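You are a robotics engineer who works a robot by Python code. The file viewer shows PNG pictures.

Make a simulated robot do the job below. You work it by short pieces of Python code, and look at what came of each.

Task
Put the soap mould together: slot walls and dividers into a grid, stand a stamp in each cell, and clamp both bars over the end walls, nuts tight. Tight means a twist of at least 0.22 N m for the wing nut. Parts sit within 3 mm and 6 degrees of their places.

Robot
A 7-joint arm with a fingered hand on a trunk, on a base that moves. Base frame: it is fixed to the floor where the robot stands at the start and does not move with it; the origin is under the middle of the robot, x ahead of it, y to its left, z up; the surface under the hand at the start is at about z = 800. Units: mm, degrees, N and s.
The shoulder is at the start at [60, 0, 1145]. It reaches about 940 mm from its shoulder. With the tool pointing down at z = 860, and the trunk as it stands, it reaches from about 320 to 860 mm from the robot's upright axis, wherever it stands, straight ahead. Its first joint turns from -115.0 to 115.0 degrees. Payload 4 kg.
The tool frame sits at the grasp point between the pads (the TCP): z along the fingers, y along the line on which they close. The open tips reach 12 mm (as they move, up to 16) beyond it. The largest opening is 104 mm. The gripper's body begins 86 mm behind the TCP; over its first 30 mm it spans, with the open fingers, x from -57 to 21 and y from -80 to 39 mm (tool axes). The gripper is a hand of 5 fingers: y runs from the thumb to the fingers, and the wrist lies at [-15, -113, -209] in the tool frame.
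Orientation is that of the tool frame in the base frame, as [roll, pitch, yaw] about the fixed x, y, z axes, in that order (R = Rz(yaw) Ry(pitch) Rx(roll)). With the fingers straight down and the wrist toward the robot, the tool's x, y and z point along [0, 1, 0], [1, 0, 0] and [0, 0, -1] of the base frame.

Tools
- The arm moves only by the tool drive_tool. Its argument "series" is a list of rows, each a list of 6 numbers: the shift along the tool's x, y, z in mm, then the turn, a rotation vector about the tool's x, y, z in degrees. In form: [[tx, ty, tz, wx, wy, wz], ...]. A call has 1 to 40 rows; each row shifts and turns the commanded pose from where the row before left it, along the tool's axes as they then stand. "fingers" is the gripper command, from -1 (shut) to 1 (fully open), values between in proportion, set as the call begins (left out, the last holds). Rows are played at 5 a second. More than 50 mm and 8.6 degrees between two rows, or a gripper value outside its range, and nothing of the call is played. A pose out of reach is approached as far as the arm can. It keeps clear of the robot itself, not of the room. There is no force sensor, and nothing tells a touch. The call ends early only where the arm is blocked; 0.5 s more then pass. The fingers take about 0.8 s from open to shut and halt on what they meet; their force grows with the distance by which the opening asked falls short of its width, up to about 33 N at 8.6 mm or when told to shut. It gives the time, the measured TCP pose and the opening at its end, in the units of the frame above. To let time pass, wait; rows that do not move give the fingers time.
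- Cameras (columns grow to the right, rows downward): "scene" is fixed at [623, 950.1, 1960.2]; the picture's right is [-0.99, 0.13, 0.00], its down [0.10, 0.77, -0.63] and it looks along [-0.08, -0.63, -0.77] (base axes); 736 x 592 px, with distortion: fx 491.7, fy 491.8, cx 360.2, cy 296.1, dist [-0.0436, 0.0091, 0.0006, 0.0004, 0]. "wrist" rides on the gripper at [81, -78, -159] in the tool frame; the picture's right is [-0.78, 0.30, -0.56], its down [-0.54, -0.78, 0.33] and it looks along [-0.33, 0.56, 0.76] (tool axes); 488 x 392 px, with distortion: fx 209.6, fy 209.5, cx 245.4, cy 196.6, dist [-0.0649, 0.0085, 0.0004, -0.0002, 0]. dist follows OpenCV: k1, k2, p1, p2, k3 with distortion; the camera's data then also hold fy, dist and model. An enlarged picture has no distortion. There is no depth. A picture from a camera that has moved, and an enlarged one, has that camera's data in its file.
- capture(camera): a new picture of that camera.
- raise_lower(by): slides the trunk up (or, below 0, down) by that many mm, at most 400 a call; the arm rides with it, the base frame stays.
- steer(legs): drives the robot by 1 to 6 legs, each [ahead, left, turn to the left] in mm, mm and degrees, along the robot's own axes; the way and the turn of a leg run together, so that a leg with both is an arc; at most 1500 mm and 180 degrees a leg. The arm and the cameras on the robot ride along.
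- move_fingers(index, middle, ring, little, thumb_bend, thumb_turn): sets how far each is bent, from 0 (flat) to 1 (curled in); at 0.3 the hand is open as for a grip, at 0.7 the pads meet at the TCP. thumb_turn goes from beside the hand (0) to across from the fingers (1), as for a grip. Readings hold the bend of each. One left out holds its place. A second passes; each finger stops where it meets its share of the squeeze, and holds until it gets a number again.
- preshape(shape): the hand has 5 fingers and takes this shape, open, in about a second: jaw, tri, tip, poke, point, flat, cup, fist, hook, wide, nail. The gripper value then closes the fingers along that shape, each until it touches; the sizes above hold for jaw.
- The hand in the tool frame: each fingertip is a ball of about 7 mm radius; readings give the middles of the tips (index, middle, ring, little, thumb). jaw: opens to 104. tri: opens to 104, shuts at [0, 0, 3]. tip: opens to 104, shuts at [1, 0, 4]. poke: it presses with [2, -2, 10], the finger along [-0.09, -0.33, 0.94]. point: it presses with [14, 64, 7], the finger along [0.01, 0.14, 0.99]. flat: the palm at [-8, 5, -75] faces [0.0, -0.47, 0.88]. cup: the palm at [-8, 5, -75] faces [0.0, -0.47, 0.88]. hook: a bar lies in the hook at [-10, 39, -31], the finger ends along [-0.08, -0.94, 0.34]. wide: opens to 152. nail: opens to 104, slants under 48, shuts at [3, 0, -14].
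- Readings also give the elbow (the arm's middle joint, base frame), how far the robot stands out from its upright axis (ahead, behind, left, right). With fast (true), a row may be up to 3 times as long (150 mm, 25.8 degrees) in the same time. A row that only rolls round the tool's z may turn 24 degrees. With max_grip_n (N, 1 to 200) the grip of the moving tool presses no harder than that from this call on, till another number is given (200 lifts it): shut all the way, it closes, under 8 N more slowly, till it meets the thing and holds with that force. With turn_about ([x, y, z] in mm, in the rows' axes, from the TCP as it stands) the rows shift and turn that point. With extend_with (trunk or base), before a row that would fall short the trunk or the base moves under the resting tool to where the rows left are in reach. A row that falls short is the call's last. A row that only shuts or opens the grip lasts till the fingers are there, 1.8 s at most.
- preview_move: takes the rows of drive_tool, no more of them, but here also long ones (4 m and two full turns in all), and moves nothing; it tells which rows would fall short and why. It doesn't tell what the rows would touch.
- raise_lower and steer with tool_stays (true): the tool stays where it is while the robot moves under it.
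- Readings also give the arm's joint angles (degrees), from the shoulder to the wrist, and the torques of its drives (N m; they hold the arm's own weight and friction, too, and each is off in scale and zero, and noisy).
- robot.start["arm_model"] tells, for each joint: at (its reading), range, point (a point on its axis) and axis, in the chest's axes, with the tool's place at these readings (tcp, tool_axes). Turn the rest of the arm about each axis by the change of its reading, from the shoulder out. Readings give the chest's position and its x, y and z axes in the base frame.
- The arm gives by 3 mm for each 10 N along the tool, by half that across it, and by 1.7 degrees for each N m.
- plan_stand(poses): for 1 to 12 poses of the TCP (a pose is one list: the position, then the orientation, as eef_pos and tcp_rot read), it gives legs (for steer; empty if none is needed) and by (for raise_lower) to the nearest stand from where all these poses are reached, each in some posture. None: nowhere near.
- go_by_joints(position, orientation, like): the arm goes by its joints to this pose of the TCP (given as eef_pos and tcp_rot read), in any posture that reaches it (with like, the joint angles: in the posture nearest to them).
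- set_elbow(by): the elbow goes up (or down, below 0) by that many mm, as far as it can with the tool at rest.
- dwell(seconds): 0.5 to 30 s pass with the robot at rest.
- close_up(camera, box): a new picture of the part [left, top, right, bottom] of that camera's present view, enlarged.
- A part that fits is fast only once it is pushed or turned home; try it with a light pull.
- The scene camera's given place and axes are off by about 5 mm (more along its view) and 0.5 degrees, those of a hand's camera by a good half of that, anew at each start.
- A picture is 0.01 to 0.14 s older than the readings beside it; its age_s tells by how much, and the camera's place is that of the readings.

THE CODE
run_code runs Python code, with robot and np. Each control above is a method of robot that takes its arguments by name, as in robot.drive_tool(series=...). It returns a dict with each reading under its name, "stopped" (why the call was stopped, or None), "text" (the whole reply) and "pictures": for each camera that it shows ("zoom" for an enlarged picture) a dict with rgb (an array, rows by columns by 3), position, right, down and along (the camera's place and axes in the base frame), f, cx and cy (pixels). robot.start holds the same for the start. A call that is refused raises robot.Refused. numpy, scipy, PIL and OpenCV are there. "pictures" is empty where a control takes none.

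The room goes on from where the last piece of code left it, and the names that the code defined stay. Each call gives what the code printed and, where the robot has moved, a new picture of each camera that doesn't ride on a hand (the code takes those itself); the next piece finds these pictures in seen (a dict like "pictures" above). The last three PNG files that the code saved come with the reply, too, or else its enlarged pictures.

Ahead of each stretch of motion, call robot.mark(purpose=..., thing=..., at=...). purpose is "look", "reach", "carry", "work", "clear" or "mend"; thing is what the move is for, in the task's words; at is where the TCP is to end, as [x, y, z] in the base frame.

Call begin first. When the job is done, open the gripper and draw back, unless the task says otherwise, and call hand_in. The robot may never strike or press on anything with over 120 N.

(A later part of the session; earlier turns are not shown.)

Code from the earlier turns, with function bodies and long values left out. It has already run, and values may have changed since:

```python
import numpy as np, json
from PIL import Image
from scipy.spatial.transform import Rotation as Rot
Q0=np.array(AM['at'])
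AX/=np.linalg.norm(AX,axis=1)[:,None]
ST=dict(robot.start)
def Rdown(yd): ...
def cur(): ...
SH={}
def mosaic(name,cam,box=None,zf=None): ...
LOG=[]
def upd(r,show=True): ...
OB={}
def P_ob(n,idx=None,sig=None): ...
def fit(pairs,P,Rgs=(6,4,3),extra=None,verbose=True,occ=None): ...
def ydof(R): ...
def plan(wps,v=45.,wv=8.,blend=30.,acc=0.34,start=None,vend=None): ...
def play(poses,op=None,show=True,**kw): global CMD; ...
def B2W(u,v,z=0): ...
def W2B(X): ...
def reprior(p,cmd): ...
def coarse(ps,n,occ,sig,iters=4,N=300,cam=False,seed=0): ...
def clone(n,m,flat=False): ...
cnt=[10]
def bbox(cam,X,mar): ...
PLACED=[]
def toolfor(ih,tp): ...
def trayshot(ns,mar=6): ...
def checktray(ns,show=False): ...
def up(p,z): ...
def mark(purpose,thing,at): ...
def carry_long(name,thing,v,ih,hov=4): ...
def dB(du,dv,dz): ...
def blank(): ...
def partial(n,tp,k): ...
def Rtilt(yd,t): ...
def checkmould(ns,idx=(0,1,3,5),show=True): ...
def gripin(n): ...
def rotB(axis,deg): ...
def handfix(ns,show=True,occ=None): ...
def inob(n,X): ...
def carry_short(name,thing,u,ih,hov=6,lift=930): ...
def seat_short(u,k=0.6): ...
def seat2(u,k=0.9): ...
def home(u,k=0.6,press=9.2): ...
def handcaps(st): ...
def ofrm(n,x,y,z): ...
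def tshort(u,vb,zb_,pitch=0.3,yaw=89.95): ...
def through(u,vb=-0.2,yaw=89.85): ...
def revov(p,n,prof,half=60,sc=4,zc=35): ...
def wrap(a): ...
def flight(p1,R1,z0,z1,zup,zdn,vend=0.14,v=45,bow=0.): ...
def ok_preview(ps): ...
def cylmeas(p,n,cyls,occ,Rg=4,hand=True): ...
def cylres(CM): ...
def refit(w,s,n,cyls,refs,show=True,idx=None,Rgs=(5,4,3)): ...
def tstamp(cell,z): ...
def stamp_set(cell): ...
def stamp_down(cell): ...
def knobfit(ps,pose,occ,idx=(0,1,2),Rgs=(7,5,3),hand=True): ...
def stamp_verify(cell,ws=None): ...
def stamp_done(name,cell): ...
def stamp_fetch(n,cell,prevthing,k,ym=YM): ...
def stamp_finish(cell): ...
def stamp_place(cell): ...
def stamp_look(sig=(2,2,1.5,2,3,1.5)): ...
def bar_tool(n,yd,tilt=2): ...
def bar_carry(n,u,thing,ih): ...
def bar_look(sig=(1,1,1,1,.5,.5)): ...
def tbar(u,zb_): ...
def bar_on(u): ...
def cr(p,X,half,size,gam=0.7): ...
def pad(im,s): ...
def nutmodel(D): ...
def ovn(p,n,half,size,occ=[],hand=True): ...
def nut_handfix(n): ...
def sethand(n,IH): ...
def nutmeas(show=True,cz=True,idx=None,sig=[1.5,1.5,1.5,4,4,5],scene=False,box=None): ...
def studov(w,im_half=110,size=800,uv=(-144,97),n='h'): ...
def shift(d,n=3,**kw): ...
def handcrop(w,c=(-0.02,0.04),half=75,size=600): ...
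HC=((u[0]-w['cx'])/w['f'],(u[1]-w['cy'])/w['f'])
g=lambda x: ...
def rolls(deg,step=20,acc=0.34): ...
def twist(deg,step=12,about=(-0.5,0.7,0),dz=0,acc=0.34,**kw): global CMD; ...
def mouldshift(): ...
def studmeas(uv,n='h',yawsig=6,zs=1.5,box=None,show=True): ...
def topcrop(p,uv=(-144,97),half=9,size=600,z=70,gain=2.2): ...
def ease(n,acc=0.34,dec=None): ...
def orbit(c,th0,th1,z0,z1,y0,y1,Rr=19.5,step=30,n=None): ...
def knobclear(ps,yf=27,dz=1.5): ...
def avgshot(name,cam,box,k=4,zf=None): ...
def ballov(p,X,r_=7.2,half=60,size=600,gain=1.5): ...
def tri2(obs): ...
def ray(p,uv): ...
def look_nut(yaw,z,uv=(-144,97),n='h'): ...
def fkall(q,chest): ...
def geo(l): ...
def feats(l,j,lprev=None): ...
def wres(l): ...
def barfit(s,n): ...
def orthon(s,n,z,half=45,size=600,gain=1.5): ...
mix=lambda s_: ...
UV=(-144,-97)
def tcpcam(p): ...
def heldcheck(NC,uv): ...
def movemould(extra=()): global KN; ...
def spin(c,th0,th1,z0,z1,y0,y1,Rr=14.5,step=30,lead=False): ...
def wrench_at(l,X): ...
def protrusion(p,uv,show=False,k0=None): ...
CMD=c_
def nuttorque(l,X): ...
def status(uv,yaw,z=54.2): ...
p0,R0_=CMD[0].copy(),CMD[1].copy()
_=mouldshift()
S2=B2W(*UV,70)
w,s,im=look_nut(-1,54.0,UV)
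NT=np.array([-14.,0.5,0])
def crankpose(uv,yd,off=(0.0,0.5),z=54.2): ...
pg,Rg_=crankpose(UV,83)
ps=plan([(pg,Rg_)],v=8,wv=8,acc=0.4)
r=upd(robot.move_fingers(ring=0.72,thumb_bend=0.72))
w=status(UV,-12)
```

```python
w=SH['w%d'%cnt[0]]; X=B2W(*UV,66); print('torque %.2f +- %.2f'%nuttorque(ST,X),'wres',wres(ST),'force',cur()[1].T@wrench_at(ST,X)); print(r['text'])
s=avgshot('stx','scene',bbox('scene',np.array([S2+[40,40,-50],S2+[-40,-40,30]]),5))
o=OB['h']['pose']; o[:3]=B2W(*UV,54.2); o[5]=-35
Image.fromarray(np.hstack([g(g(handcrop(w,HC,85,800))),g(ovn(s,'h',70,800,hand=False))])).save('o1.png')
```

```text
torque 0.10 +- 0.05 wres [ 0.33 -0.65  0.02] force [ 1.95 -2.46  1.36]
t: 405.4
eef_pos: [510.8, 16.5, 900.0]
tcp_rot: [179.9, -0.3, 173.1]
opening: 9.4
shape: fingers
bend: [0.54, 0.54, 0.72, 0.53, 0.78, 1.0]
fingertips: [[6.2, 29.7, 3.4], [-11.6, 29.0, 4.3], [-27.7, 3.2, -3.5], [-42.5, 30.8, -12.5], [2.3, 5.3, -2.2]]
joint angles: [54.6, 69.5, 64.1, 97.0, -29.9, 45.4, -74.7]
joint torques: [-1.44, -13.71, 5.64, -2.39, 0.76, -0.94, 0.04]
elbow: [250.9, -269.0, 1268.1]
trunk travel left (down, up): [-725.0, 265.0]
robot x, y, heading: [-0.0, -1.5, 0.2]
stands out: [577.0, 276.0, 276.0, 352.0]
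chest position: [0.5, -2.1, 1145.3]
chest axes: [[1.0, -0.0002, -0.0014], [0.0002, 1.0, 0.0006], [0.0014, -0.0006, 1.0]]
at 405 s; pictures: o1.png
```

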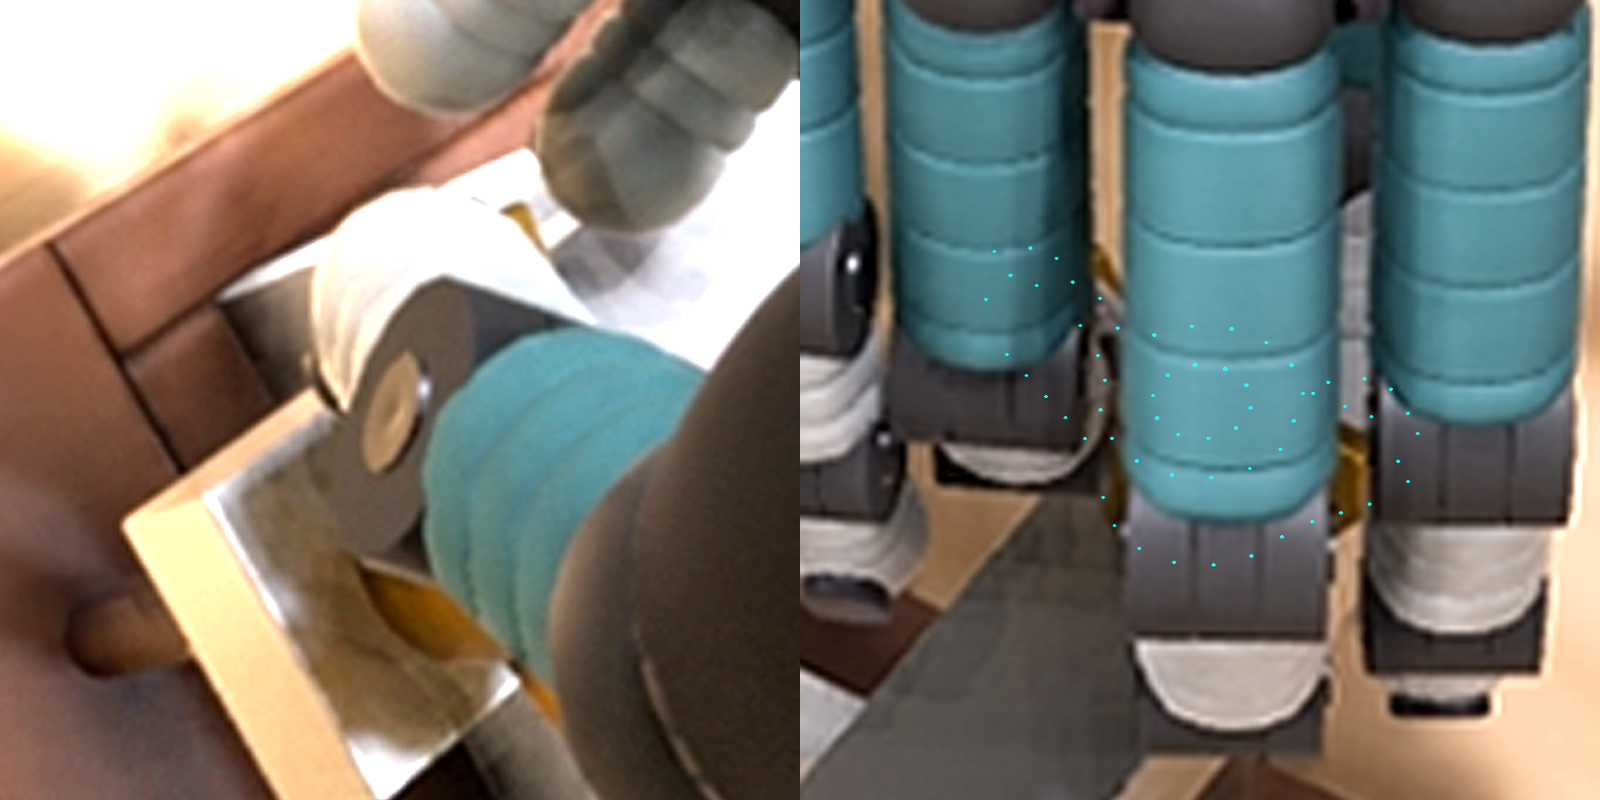

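```python
def quick(uv,yaw,z=54.0):
    cnt[0]+=1; S=B2W(uv[0],uv[1],70); X=B2W(uv[0],uv[1],68)
    w=mosaic('w%d'%cnt[0],'wrist',[170,160,320,290]); reprior(w,CMD)
    s=mosaic('s%d'%cnt[0],'scene',bbox('scene',np.array([S+[40,40,-50],S+[-40,-40,30]]),5))
    o=OB['h']['pose']; o[:3]=B2W(uv[0],uv[1],z); o[3:]=[0,0,yaw]
    print('torque %.2f +- %.2f'%nuttorque(ST,X),'wres',wres(ST),'force',cur()[1].T@wrench_at(ST,X))
    Image.fromarray(np.hstack([g(handcrop(w,HC,85,750)),g(ovn(s,'h',70,750,hand=False))])).save('o1.png'); return w,s
r=twist(35,9,about=(-13.3,0.6,0),dz=1.2,acc=0.5)
w,s=quick(UV,-60)
```

```text
Traceback (most recent call last):
  File "code163", line 8, in <module>
    r=twist(35,9,about=(-13.3,0.6,0),dz=1.2,acc=0.5)
  File "code122", line 8, in twist
    r=robot.drive_tool(series=rows,**kw)
Refused: row 2 steps farther than a row can; nothing moved
at 405 s; pictures: scene
```

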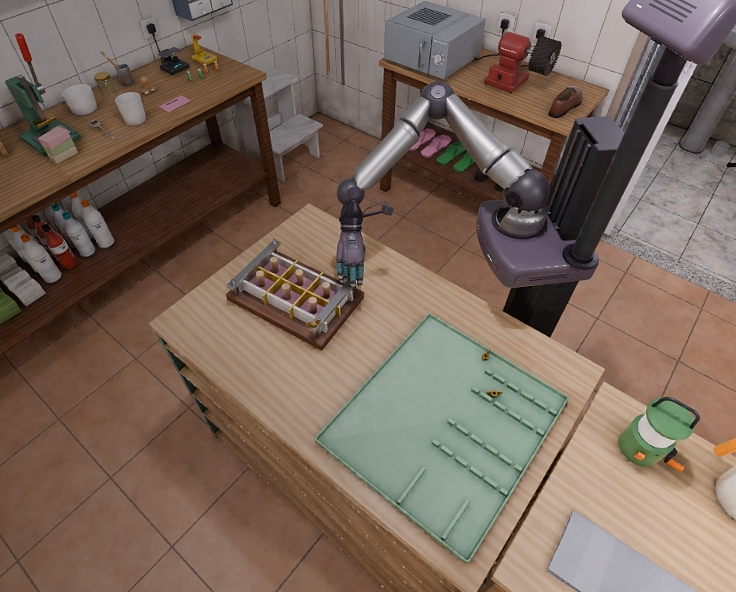

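```python
r=twist(35,8.4,about=(-13.3,0.6,0),dz=1.2,acc=0.5)
w,s=quick(UV,-60)
```

```text
t 407.3 pos [515.0, 28.0, 900.7] rot [-179.8, -0.3, 138.2] yd 48.2 open 19.7 stopped None 
 q [49.9, 54.2, 51.3, 110.8, -24.2, 13.1, -44.7] tau [-0.43, -13.01, 3.39, -3.96, 0.1, -1.21, 0.05] 
 tips [[6.2, 29.7, 3.4], [-11.6, 29.0, 4.3], [-27.7, 3.2, -3.5], [-42.5, 30.8, -12.5], [-2.4, -5.1, 1.0]] bend [0.54, 0.54, 0.72, 0.53, 0.65, 1.0]
 cmd [515.02  24.88 899.47] meas-cmd [-0.02  3.12  1.23] rot err [0.05 0.36 0.2 ]
torque 0.11 +- 0.07 wres [-0.02 -0.45  0.03] force [ 0.9  -1.51  0.82]
at 407 s; pictures: scene, o1.png
```

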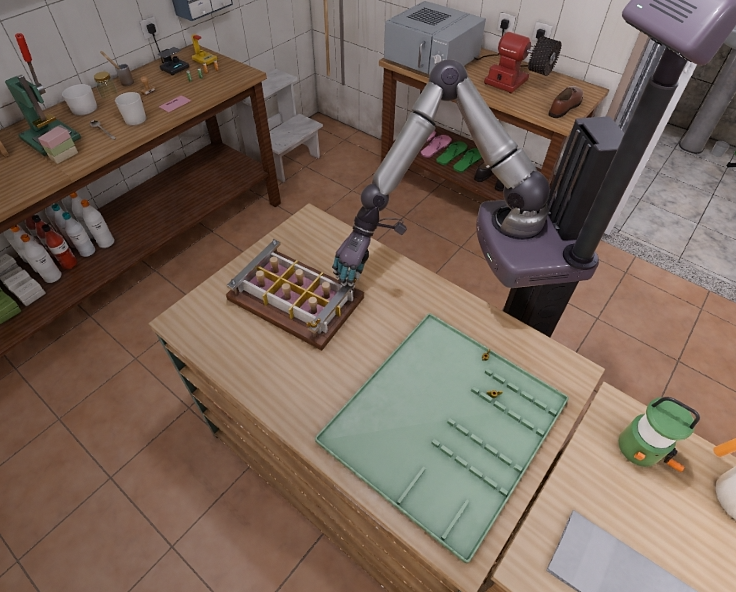

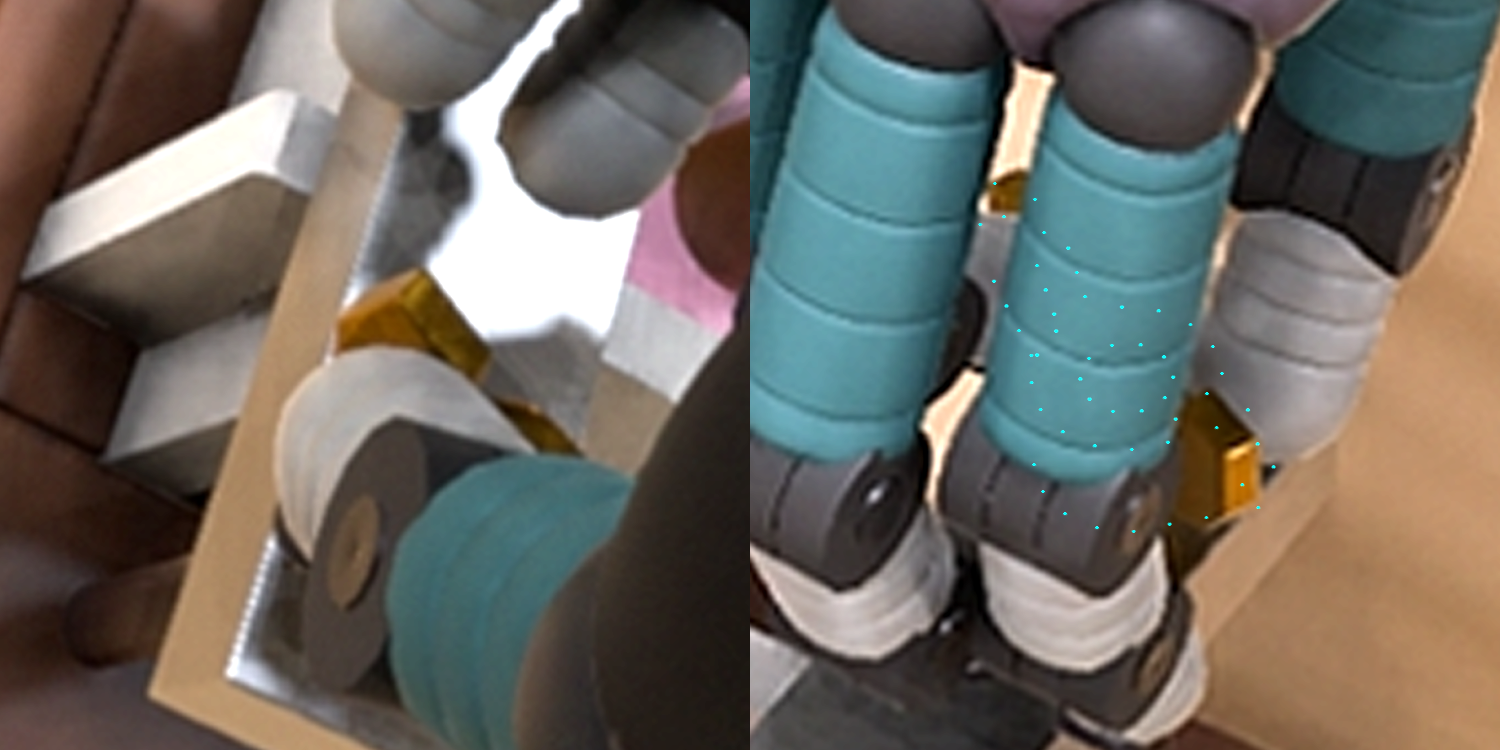

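```python
LL=[l for l in LOG if 'joint angles' in l and 'joint torques' in l]
def linkR(l):
    q=l['joint angles']; cR=np.array(l['chest axes']).T; R=np.eye(3); out=[]
    for i in range(7): R=R@Rot.from_rotvec(AX[i]*np.radians(q[i]-Q0[i])).as_matrix(); out.append(cR@R)
    return out
def feats2(l,j):
    p,R,P,A=geo(l); Rs=linkR(l); gz=np.array([0,0,9.81]); f=[]
    for i in range(j,7):
        if i in(2,4,6): f+=[A[j]@np.cross(Rs[i][:,k],gz) for k in range(3)]
        elif i in(1,3) and j==i: pass
    return f+[1.]
WM2={}; SG=np.zeros(7); FR=np.zeros(7)
for j in range(7):
    F=np.array([feats2(l,j) for l in LL]); y=np.array([l['joint torques'][j] for l in LL]); wgt=np.ones(len(y))
    for it in range(30):
        c=np.linalg.solve((F*wgt[:,None]).T@F+0.05*np.eye(F.shape[1]),(F*wgt[:,None]).T@y); e=y-F@c; sg=1.48*np.median(np.abs(e)); wgt=1/(1+(e/(2*sg))**2)
    WM2[j]=c; SG[j]=sg; dq=np.r_[0,np.diff([l['joint angles'][j] for l in LL])]; m=np.abs(dq)>1; FR[j]=np.median(e[m]*np.sign(dq[m]))
print(SG.round(3),FR.round(3))
def res7(l): return np.array([l['joint torques'][j]-np.dot(feats2(l,j),WM2[j]) for j in range(7)])
def wrench(l,X,mt=0.08):
    """force on the world at X and clockwise moment about the vertical"""
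    p,R,P,A=geo(l); J=np.array([np.r_[np.cross(A[j],(X-P[j])/1000),A[j]] for j in range(7)]); e=res7(l)
    sg=np.hypot(SG,0.05*np.abs(e)); pr=np.array([30,30,30,mt,mt,5.])
    Cv=np.linalg.inv((J/sg[:,None]).T@(J/sg[:,None])+np.diag(1/pr**2)); x=Cv@(J/sg[:,None]).T@(e/sg)
    return x[:3],-x[5],np.sqrt(Cv[5,5])
for l in LL[-26:]:
    p=np.array(l['eef_pos']); S=min((B2W(-144,97,68),B2W(-144,-97,68)),key=lambda s_:np.linalg.norm(s_-p))
    if np.linalg.norm(S-p)>70: continue
    F,T,sT=wrench(l,S); print(l['t'],l['shape'],l['opening'],'F',F.round(1),'T %.2f +- %.2f'%(T,sT))
blank()
```

```text
[0.41 0.38 0.19 0.42 0.05 0.14 0.04] [-0.11  0.15  0.07  0.09  0.02  0.01  0.01]
330.8 tri 41.8 F [-2.6  0.8 -0.2] T -0.05 +- 0.07
336.3 tri 38.8 F [ 3.9 -2.3  0.3] T 0.08 +- 0.07
350.1 tip 12.0 F [0.1 0.  0.6] T 0.04 +- 0.06
351.0 tip 12.0 F [ 0.2  0.1 -0.3] T 0.05 +- 0.06
352.2 tip 12.1 F [ 0.2  0.3 -0.4] T -0.02 +- 0.06
353.9 tip 12.3 F [ 0.3  1.6 -3.9] T -0.04 +- 0.06
357.6 tip 6.9 F [-12.1  -4.4   4.7] T 0.16 +- 0.07
363.8 tip 44.5 F [ 6.3 13.6 -9. ] T 0.14 +- 0.07
365.7 tip 38.1 F [-0.2 -0.8  1.4] T -0.07 +- 0.06
366.6 tri 93.2 F [-0.1 -0.3  0.6] T -0.02 +- 0.06
384.0 tri 39.5 F [ 0.2 -2.3  0.2] T -0.02 +- 0.06
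389.3 tri 43.2 F [-2.3  0.4  1.2] T 0.03 +- 0.06
392.1 tri 39.8 F [ 1.1 -2.2 -0.2] T 0.00 +- 0.06
396.3 tri 41.4 F [-0.2 -0.5  0.7] T 0.06 +- 0.06
398.2 tri 12.2 F [ 2.1  1.2 -0.9] T 0.07 +- 0.06
400.1 tri 6.3 F [ 3.3 -1.4 -4.8] T 0.06 +- 0.07
401.3 tri 61.4 F [-0.7 -0.4  1.3] T -0.02 +- 0.07
402.2 jaw 101.8 F [0.  0.  0.5] T -0.03 +- 0.07
403.9 jaw 43.9 F [-0.  -0.1  0.2] T -0.06 +- 0.06
405.4 fingers 9.4 F [2.  2.6 0.3] T 0.10 +- 0.06
407.3 fingers 19.7 F [ 1.5  0.1 -0.1] T 0.09 +- 0.07
at 407 s; pictures: o1.png
```

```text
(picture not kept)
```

```python
def quick(uv,yaw,z=54.0):
    cnt[0]+=1; S=B2W(uv[0],uv[1],70); X=B2W(uv[0],uv[1],68)
    w=mosaic('w%d'%cnt[0],'wrist',[170,160,320,290]); reprior(w,CMD)
    s=mosaic('s%d'%cnt[0],'scene',bbox('scene',np.array([S+[40,40,-50],S+[-40,-40,30]]),5))
    o=OB['h']['pose']; o[:3]=B2W(uv[0],uv[1],z); o[3:]=[0,0,yaw]
    F,T,sT=wrench(ST,X); print('torque %.2f +- %.2f'%(T,sT),'(wrist only %.2f)'%nuttorque(ST,X)[0],'force on nut, tool axes',(cur()[1].T@F).round(1))
    Image.fromarray(np.hstack([g(handcrop(w,HC,85,750)),g(ovn(s,'h',70,750,hand=False))])).save('o1.png'); return w,s
r=twist(20,8.4,about=(-13.3,0.6,0),dz=2.3,acc=0.5)
w,s=quick(UV,-68)
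```

```text
t 408.8 pos [520.3, 29.9, 899.5] rot [180.0, -0.1, 118.2] yd 28.2 open 20.1 stopped None 
 q [35.4, 43.7, 35.2, 116.3, -13.5, -3.2, -29.1] tau [-0.74, -11.86, 1.7, -3.98, 0.09, -1.1, 0.08] 
 tips [[6.2, 29.7, 3.4], [-11.6, 29.0, 4.3], [-26.9, 3.4, -3.5], [-42.5, 30.8, -12.5], [-1.3, -4.9, 1.6]] bend [0.54, 0.54, 0.72, 0.53, 0.65, 1.0]
 cmd [518.53  27.89 897.17] meas-cmd [1.77 2.01 2.33] rot err [0.09 0.05 0.2 ]
torque 0.10 +- 0.06 (wrist only 0.09) force on nut, tool axes [-0.1  1.5  2.5]
at 409 s; pictures: scene, o1.png
```

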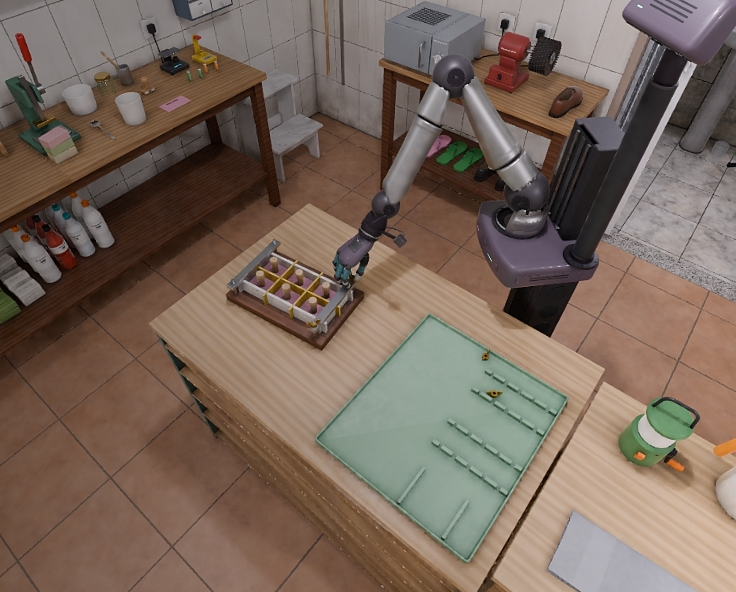

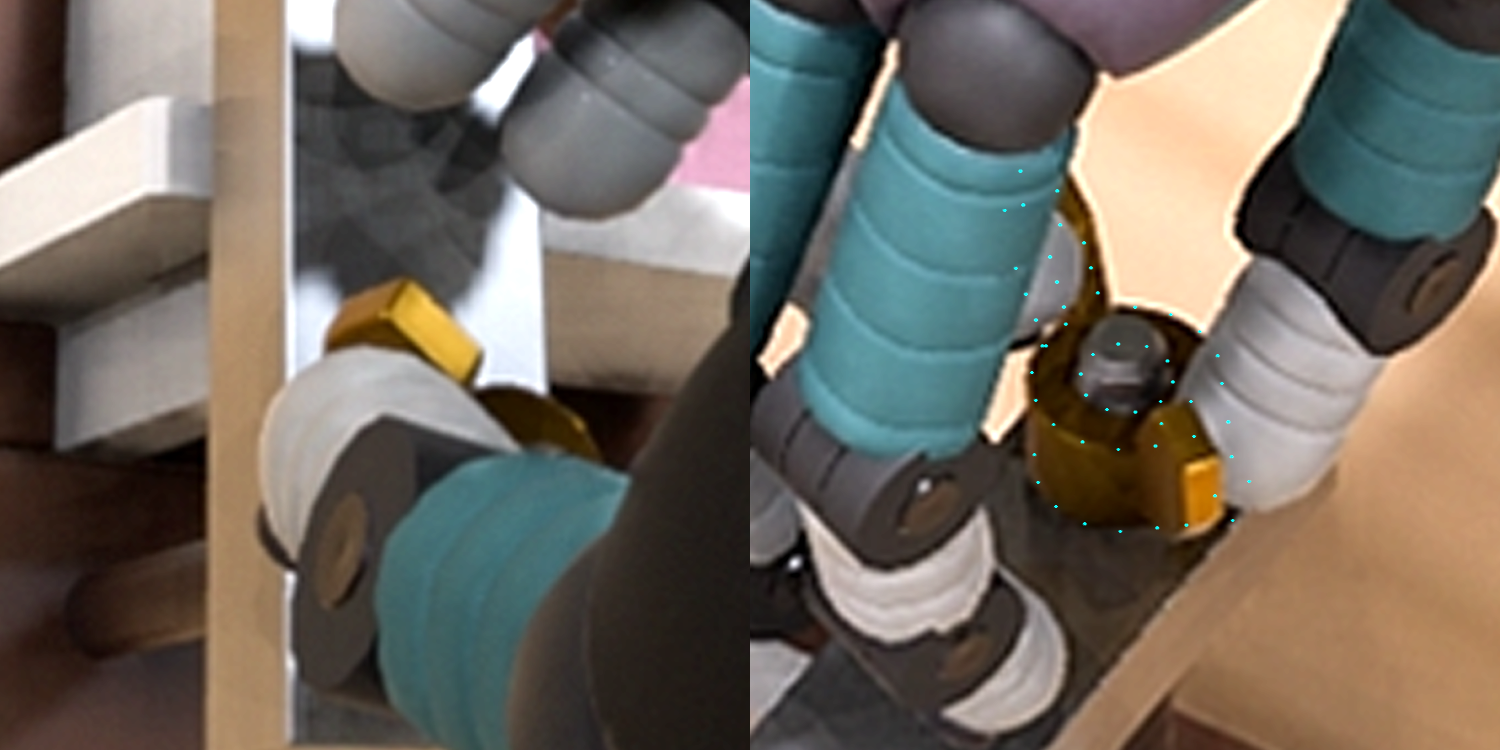

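```python
def scenefit(s,n='h',uv=None):
    o=OB[n]['pose']; coarse([s],n,[],[.2,.2,.5,0,0,8],iters=3,N=150); o[:2]=B2W(uv[0],uv[1],55)[:2]
    M2,sd=fit({s['name']:[n]},P_ob(n,[0,1,2,5],[.2,.2,1,5,5,8]),Rgs=(4,3),verbose=False,occ={s['name']:[]})
    print('scene: nut',W2B(o[:3]),'yaw %.1f'%o[5],'rel hand %.1f'%((o[5]-ydof(CMD[1]))%180-90),len(M2[0]['ids']))
OB['h']['pose'][5]=-77; scenefit(s,uv=UV)
r=twist(40,8.4,about=(-13.3,0.6,0),acc=0.5)
w,s=quick(UV,-112); scenefit(s,uv=UV)
Image.fromarray(np.hstack([g(handcrop(w,HC,85,750)),g(ovn(s,'h',70,750,hand=False))])).save('o1.png')
```

```text
scene: nut [-143.82  -96.86   54.18] yaw -76.2 rel hand -14.2 24
t 410.6 pos [529.5, 31.3, 901.5] rot [179.6, 0.2, 78.6] yd -11.4 open 22.4 stopped None 
 q [-12.6, 36.5, -7.3, 118.8, 34.9, -13.0, -17.1] tau [-0.53, -10.26, -0.37, -1.86, 0.17, 0.28, 0.12] 
 tips [[6.2, 29.7, 3.4], [-11.6, 29.0, 4.3], [-25.5, 4.7, -0.7], [-42.5, 30.8, -12.5], [-1.6, -7.7, 1.8]] bend [0.54, 0.54, 0.71, 0.53, 0.67, 1.0]
 cmd [527.48  29.56 897.17] meas-cmd [2.02 1.74 4.33] rot err [-0.28 -0.35  0.6 ]
torque 0.13 +- 0.06 (wrist only 0.11) force on nut, tool axes [-0.6 -4.6  2.6]
scene: nut [-143.77  -96.87   53.91] yaw -102.0 rel hand -0.0 22
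at 411 s; pictures: scene, o1.png
```

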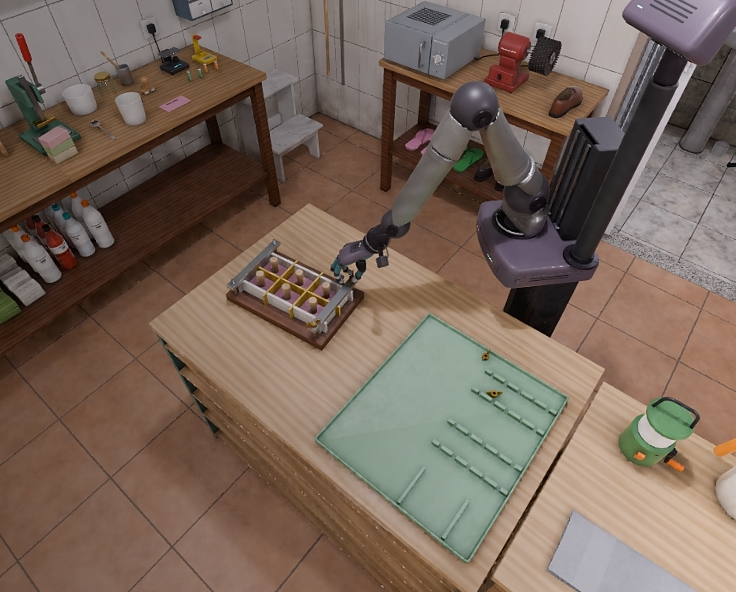

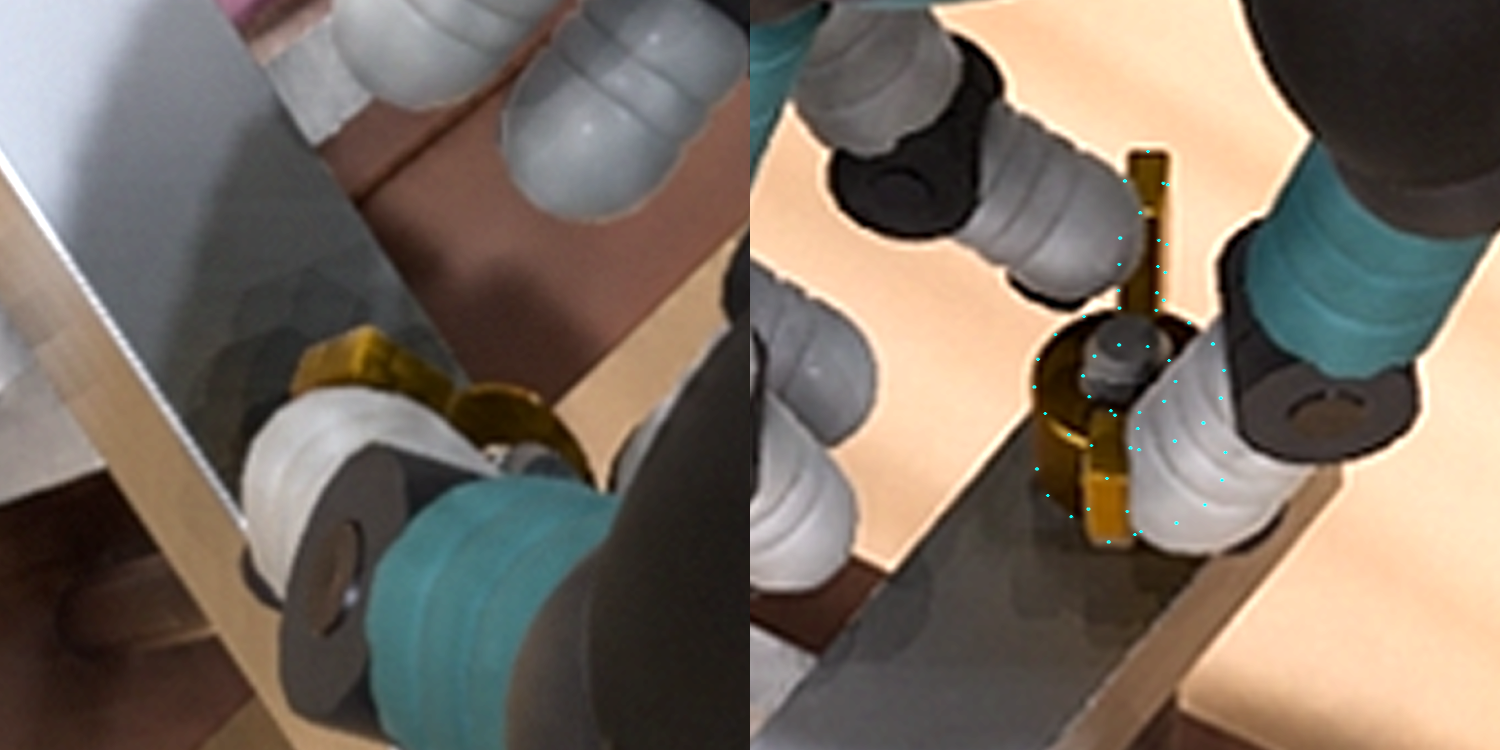

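```python
r=upd(robot.move_fingers(thumb_bend=0.82))
w,s=quick(UV,-110); scenefit(s,uv=UV)
Image.fromarray(np.hstack([g(handcrop(w,HC,85,750)),g(ovn(s,'h',70,750,hand=False))])).save('o1.png')
```

```text
t 411.5 pos [526.8, 31.9, 898.0] rot [179.9, 0.2, 78.5] yd -11.5 open 17.0 stopped None 
 q [-12.5, 36.6, -7.2, 119.0, 34.9, -13.0, -17.1] tau [0.45, -11.27, -0.58, -4.5, 0.05, -0.87, 0.19] 
 tips [[6.2, 29.7, 3.4], [-11.6, 29.0, 4.3], [-28.1, 5.4, -2.3], [-43.0, 31.1, -12.1], [0.0, -2.7, 1.8]] bend [0.54, 0.54, 0.71, 0.53, 0.73, 1.0]
torque 0.13 +- 0.06 (wrist only 0.11) force on nut, tool axes [0.5 1.6 3.9]
scene: nut [-143.85  -96.9    53.89] yaw -112.0 rel hand -10.0 21
at 412 s; pictures: scene, o1.png
```

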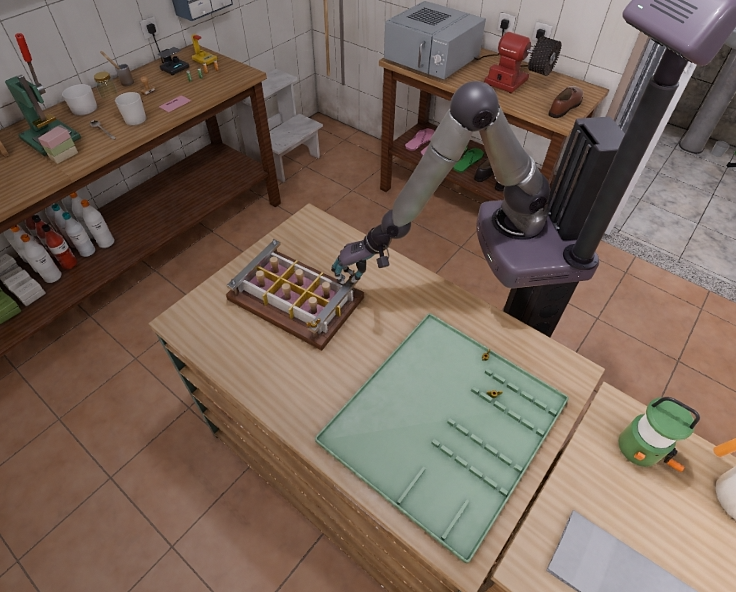

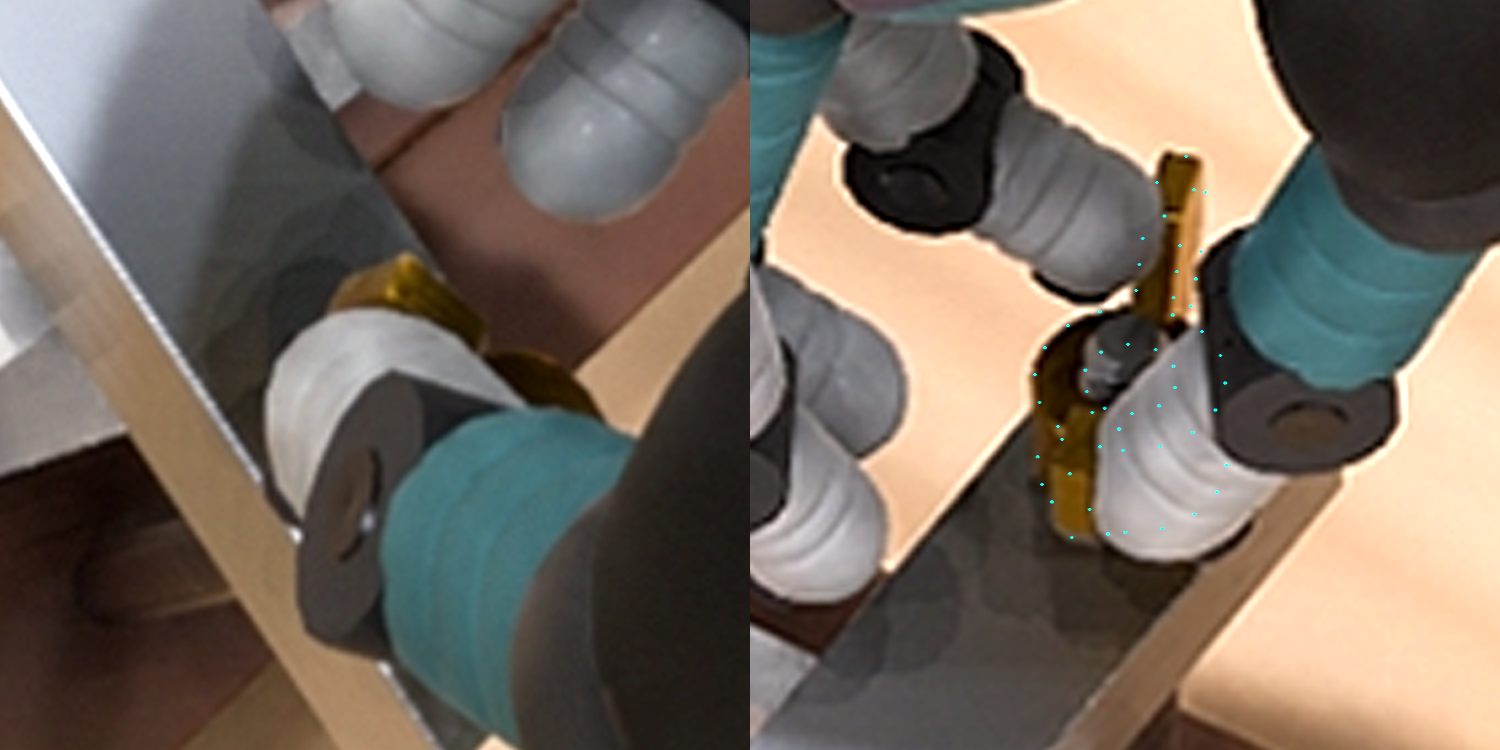

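```python
print(robot.preview_move(series=[[0,0,0,0,0,10.]]*9)['text'][:150])
def tw(deg,uv,yawguess,dz=0,about=(-13.3,0.6,0)):
    r=twist(deg,8.4,about=about,dz=dz,acc=0.5)
    w,s=quick(uv,yawguess)
    try: scenefit(s,uv=uv)
    except Exception as e: print('no scene fit')
    Image.fromarray(np.hstack([g(handcrop(w,HC,85,750)),g(ovn(s,'h',70,750,hand=False))])).save('o1.png'); return w,s
w,s=tw(35,UV,-135)
```

```text
every row is in reach
fingertips at the last pose, as now bent (base frame): [[528.0, 1.0, 894.0], [511.0, 5.0, 894.0], [499.0, 31.0, 900.0], [479.0, 
t 413.3 pos [533.5, 29.0, 898.8] rot [-180.0, 0.2, 43.6] yd -46.4 open 20.2 stopped None 
 q [-63.6, 68.1, -66.7, 110.5, 64.4, 25.4, 16.2] tau [-0.19, -11.98, -4.94, -2.75, 0.15, -1.11, 0.29] 
 tips [[6.2, 29.7, 3.4], [-11.6, 29.0, 4.3], [-27.1, 11.5, 0.1], [-41.6, 31.1, -11.6], [-0.9, -5.4, 2.2]] bend [0.54, 0.54, 0.67, 0.53, 0.71, 1.0]
 cmd [534.62  25.94 897.17] meas-cmd [-1.12  3.06  1.63] rot err [-0.14  0.15  0.6 ]
torque 0.30 +- 0.07 (wrist only 0.31) force on nut, tool axes [0.8 0.7 0.6]
scene: nut [-144.    -97.     54.12] yaw -133.5 rel hand 3.5 3
at 413 s; pictures: scene, o1.png
```

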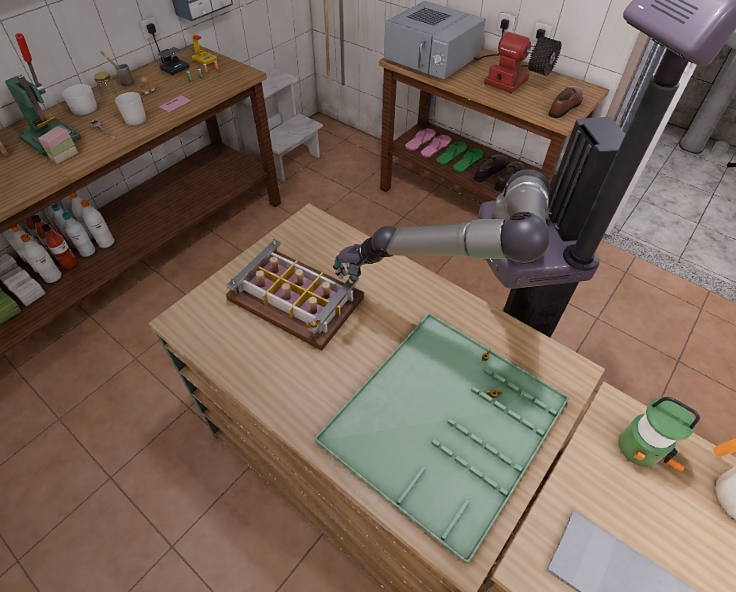

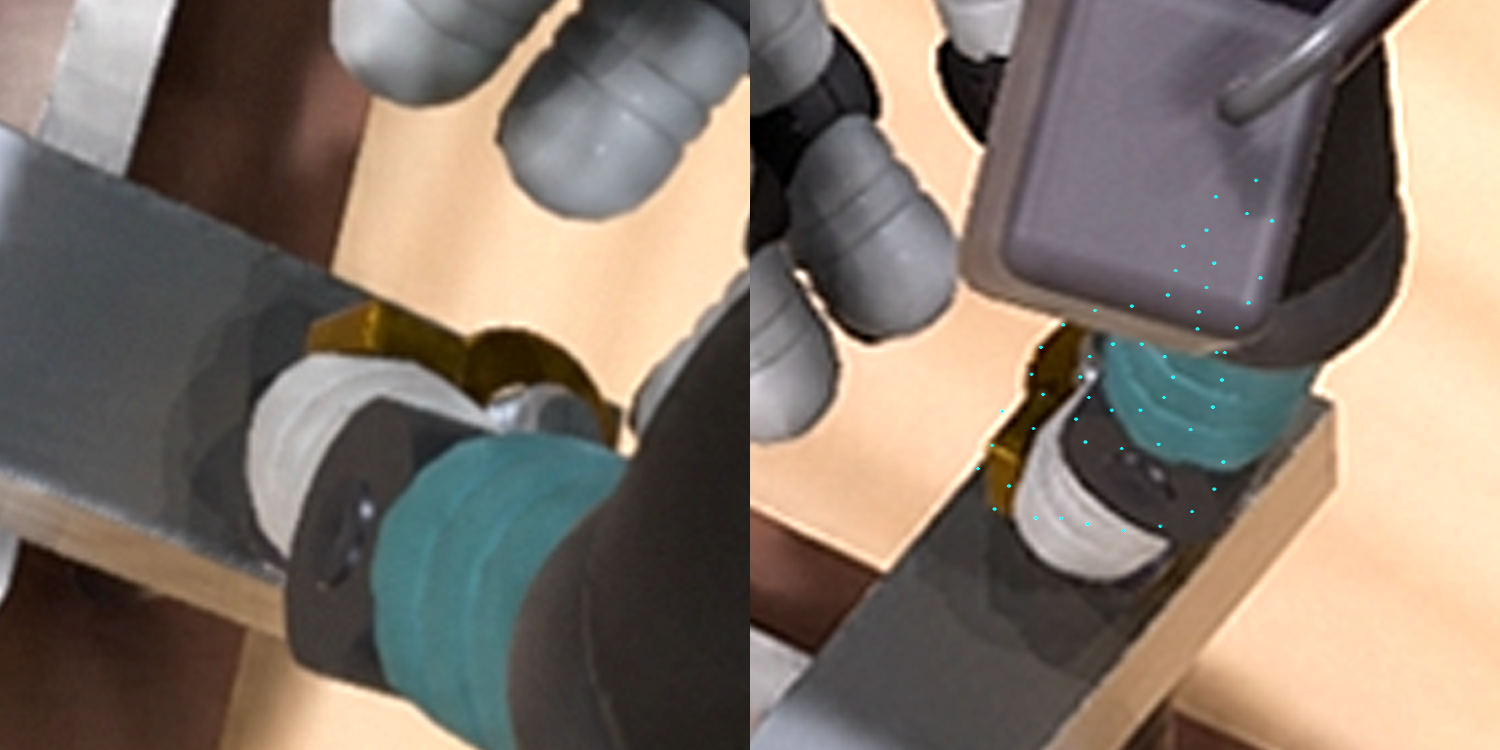

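```python
r=upd(robot.move_fingers(ring=0.79,thumb_bend=0.89))
w,s=quick(UV,-138)
```

```text
t 414.2 pos [533.4, 29.7, 898.6] rot [-180.0, 0.3, 43.7] yd -46.3 open 18.8 stopped None 
 q [-63.7, 68.2, -66.7, 110.5, 64.4, 25.5, 16.3] tau [0.62, -12.22, -5.42, -2.95, 0.23, -1.79, 0.34] 
 tips [[6.2, 29.7, 3.4], [-11.6, 29.0, 4.3], [-27.9, 12.5, -0.1], [-41.6, 31.1, -11.6], [-0.9, -3.4, 1.0]] bend [0.54, 0.54, 0.67, 0.53, 0.73, 1.0]
torque 0.31 +- 0.07 (wrist only 0.32) force on nut, tool axes [1.8 3.7 1.6]
at 414 s; pictures: scene, o1.png
```

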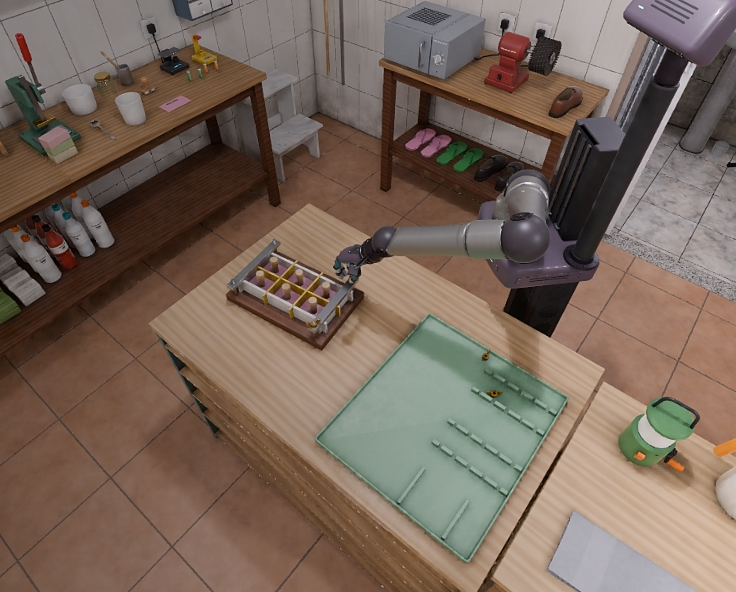

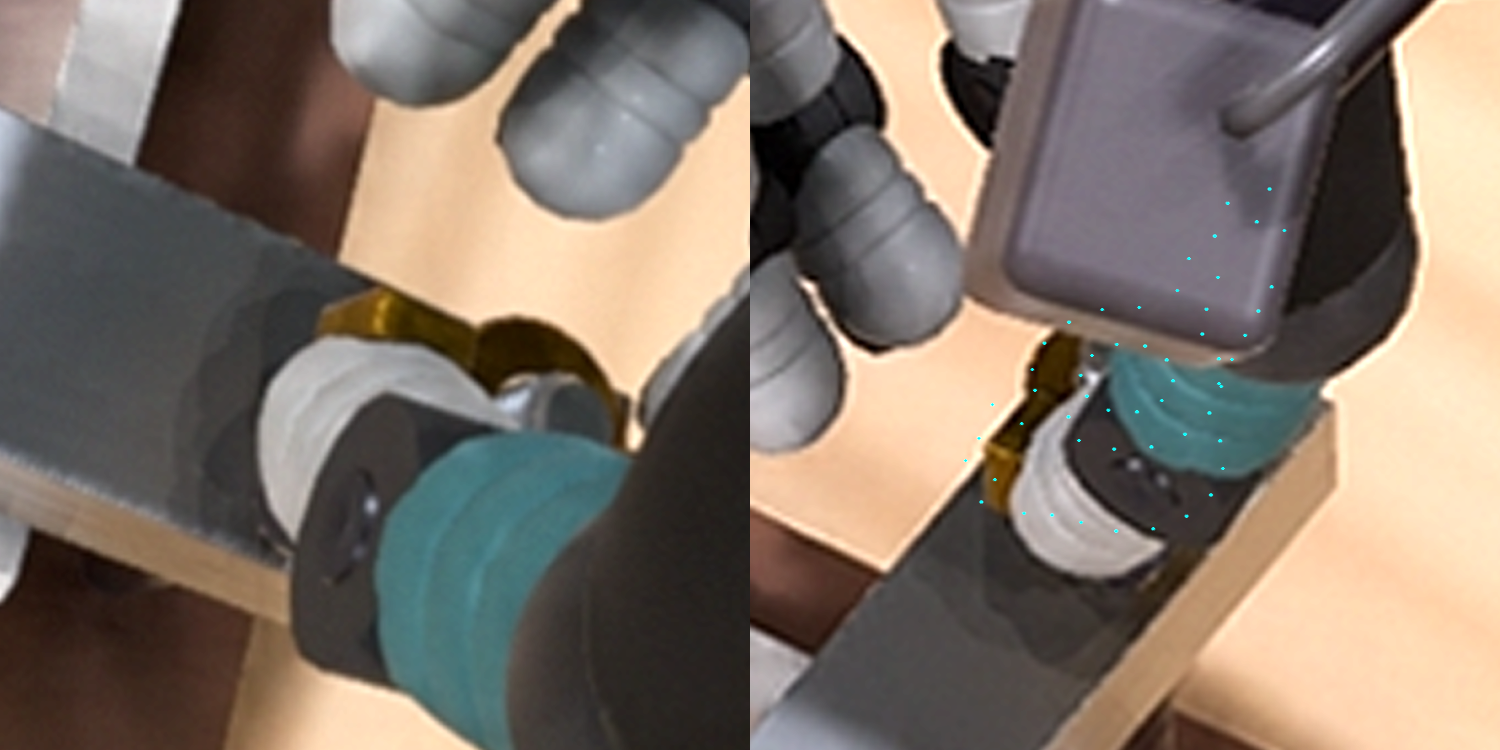

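```python
r=twist(12,6.5,about=(-13.3,0.6,0),acc=0.5)
w,s=quick(UV,-136)
```

```text
t 415.4 pos [536.3, 28.3, 898.3] rot [-180.0, 0.4, 32.0] yd -58.0 open 20.1 stopped None 
 q [-65.9, 76.0, -72.7, 106.2, 59.2, 36.9, 34.8] tau [1.26, -11.9, -5.68, -0.14, -0.29, -0.86, 0.34] 
 tips [[6.2, 29.7, 3.4], [-11.6, 29.0, 4.3], [-27.8, 14.3, -0.7], [-41.6, 31.1, -11.6], [-0.6, -5.9, 0.3]] bend [0.54, 0.54, 0.65, 0.53, 0.66, 1.0]
 cmd [536.39  23.79 897.17] meas-cmd [-0.09  4.51  1.13] rot err [-0.21  0.34  1.  ]
torque 0.45 +- 0.07 (wrist only 0.44) force on nut, tool axes [-1.2  2.   0.5]
at 415 s; pictures: scene, o1.png
```

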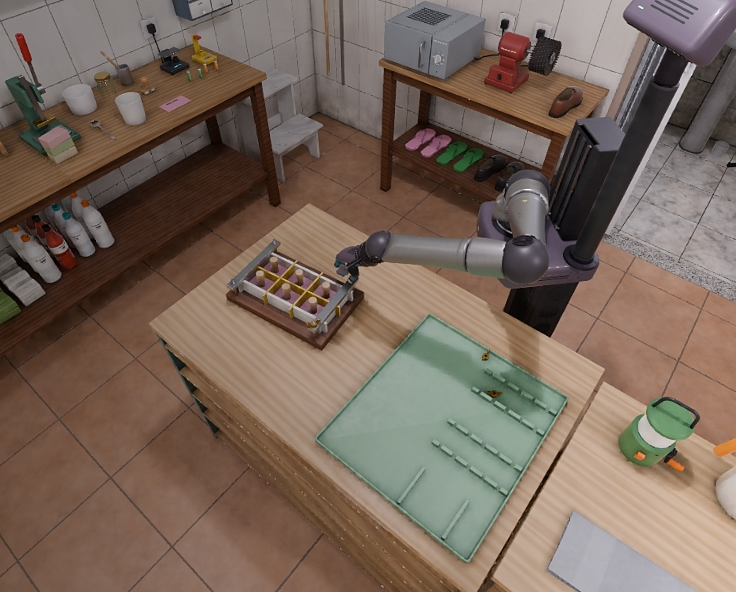

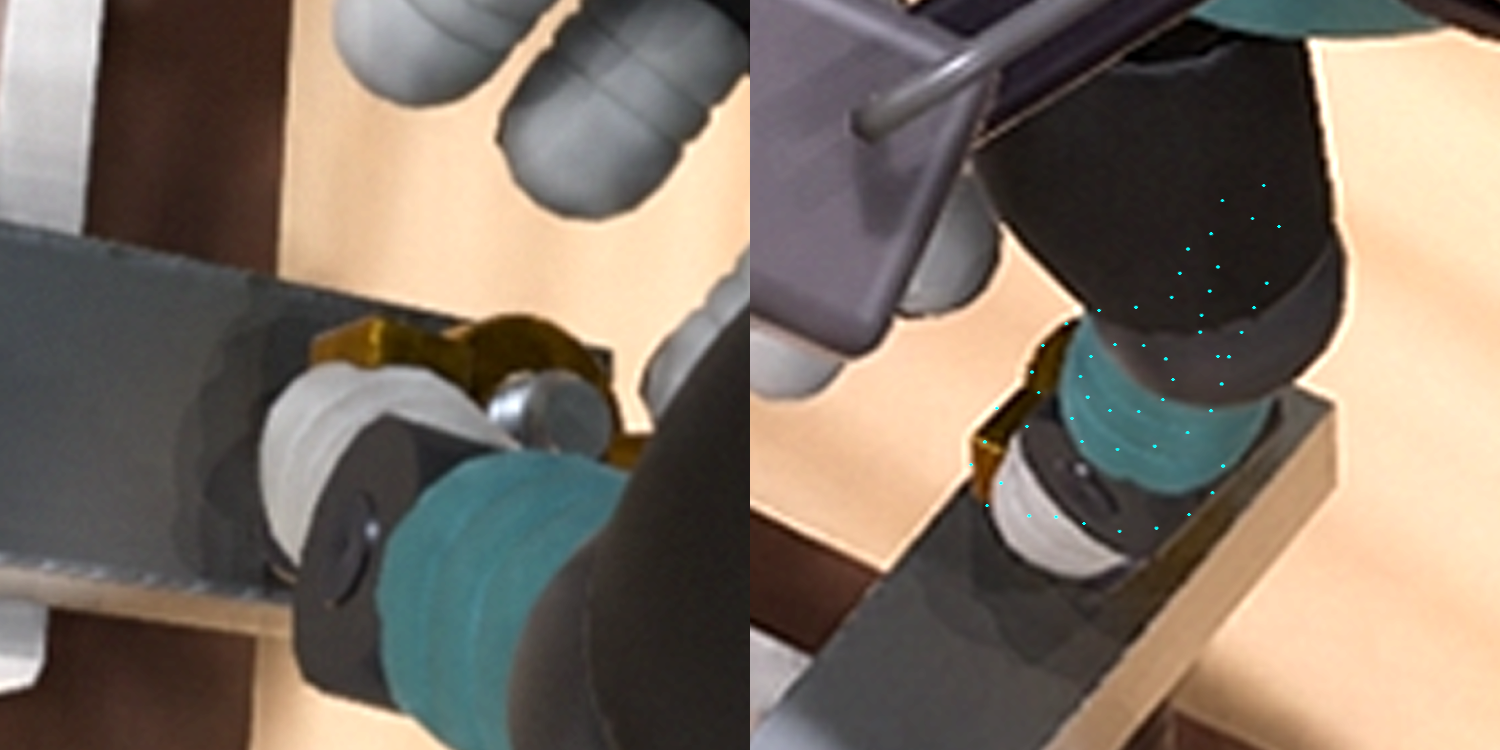

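```python
mark('clear','second wing nut',up(CMD[0],910))
p0,R0_=CMD[0].copy(),CMD[1].copy()
r=play([(p0+[0,0,1],R0_),(p0+[0,0,6],R0_),(p0+[0,0,13],R0_)],op=46)
w,s=quick(UV,-135); scenefit(s,uv=UV); clone('h','mN2'); PLACED.append('mN2')
s=mouldshift(); movemould(); barfit(s,'mB2')
S1=B2W(-144,97,70); s=avgshot('stx','scene',bbox('scene',np.array([S1+[40,40,-50],S1+[-40,-40,30]]),5)); scenefit(s,'mN1',(-144,97))
Image.fromarray(np.hstack([g(ovn(s,'mN1',60,600,hand=False)),g(handcrop(w,HC,85,600))])).save('o1.png')
```

```text
t 418.1 pos [536.9, 24.7, 910.6] rot [-180.0, 0.1, 31.3] yd -58.7 open 47.1 stopped None 
 q [-66.2, 75.5, -74.8, 106.3, 58.4, 38.9, 35.1] tau [-0.44, -13.24, -5.47, -1.28, -0.2, -0.95, -0.01] 
 tips [[5.8, 29.7, 4.3], [-11.4, 29.3, 2.7], [-28.1, 30.4, 0.2], [-43.5, 33.2, -11.9], [0.0, -31.2, 3.7]] bend [0.53, 0.52, 0.52, 0.52, 0.53, 1.0]
 cmd [536.39  23.79 910.17] meas-cmd [0.51 0.91 0.43] rot err [-0.05  0.09  0.3 ]
torque -0.04 +- 0.07 (wrist only -0.05) force on nut, tool axes [-0.3 -0.7 -1.2]
scene: nut [-143.92  -96.99   54.3 ] yaw -133.9 rel hand 15.1 21
mould shift [ 0.03 -0.01 -0.01] 576 0.18407517861140305
   s165 tb2 158 / 158 med|r| 0.52
mB2 [-144.39   -1.17   53.81] [ 0.   -0.08 50.95] ends z [-144.51   95.83   53.95] [-144.27  -98.17   53.67]
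scene: nut [-143.84   97.09   54.39] yaw 15.7 rel hand -15.3 48
at 418 s; pictures: scene, o1.png
```

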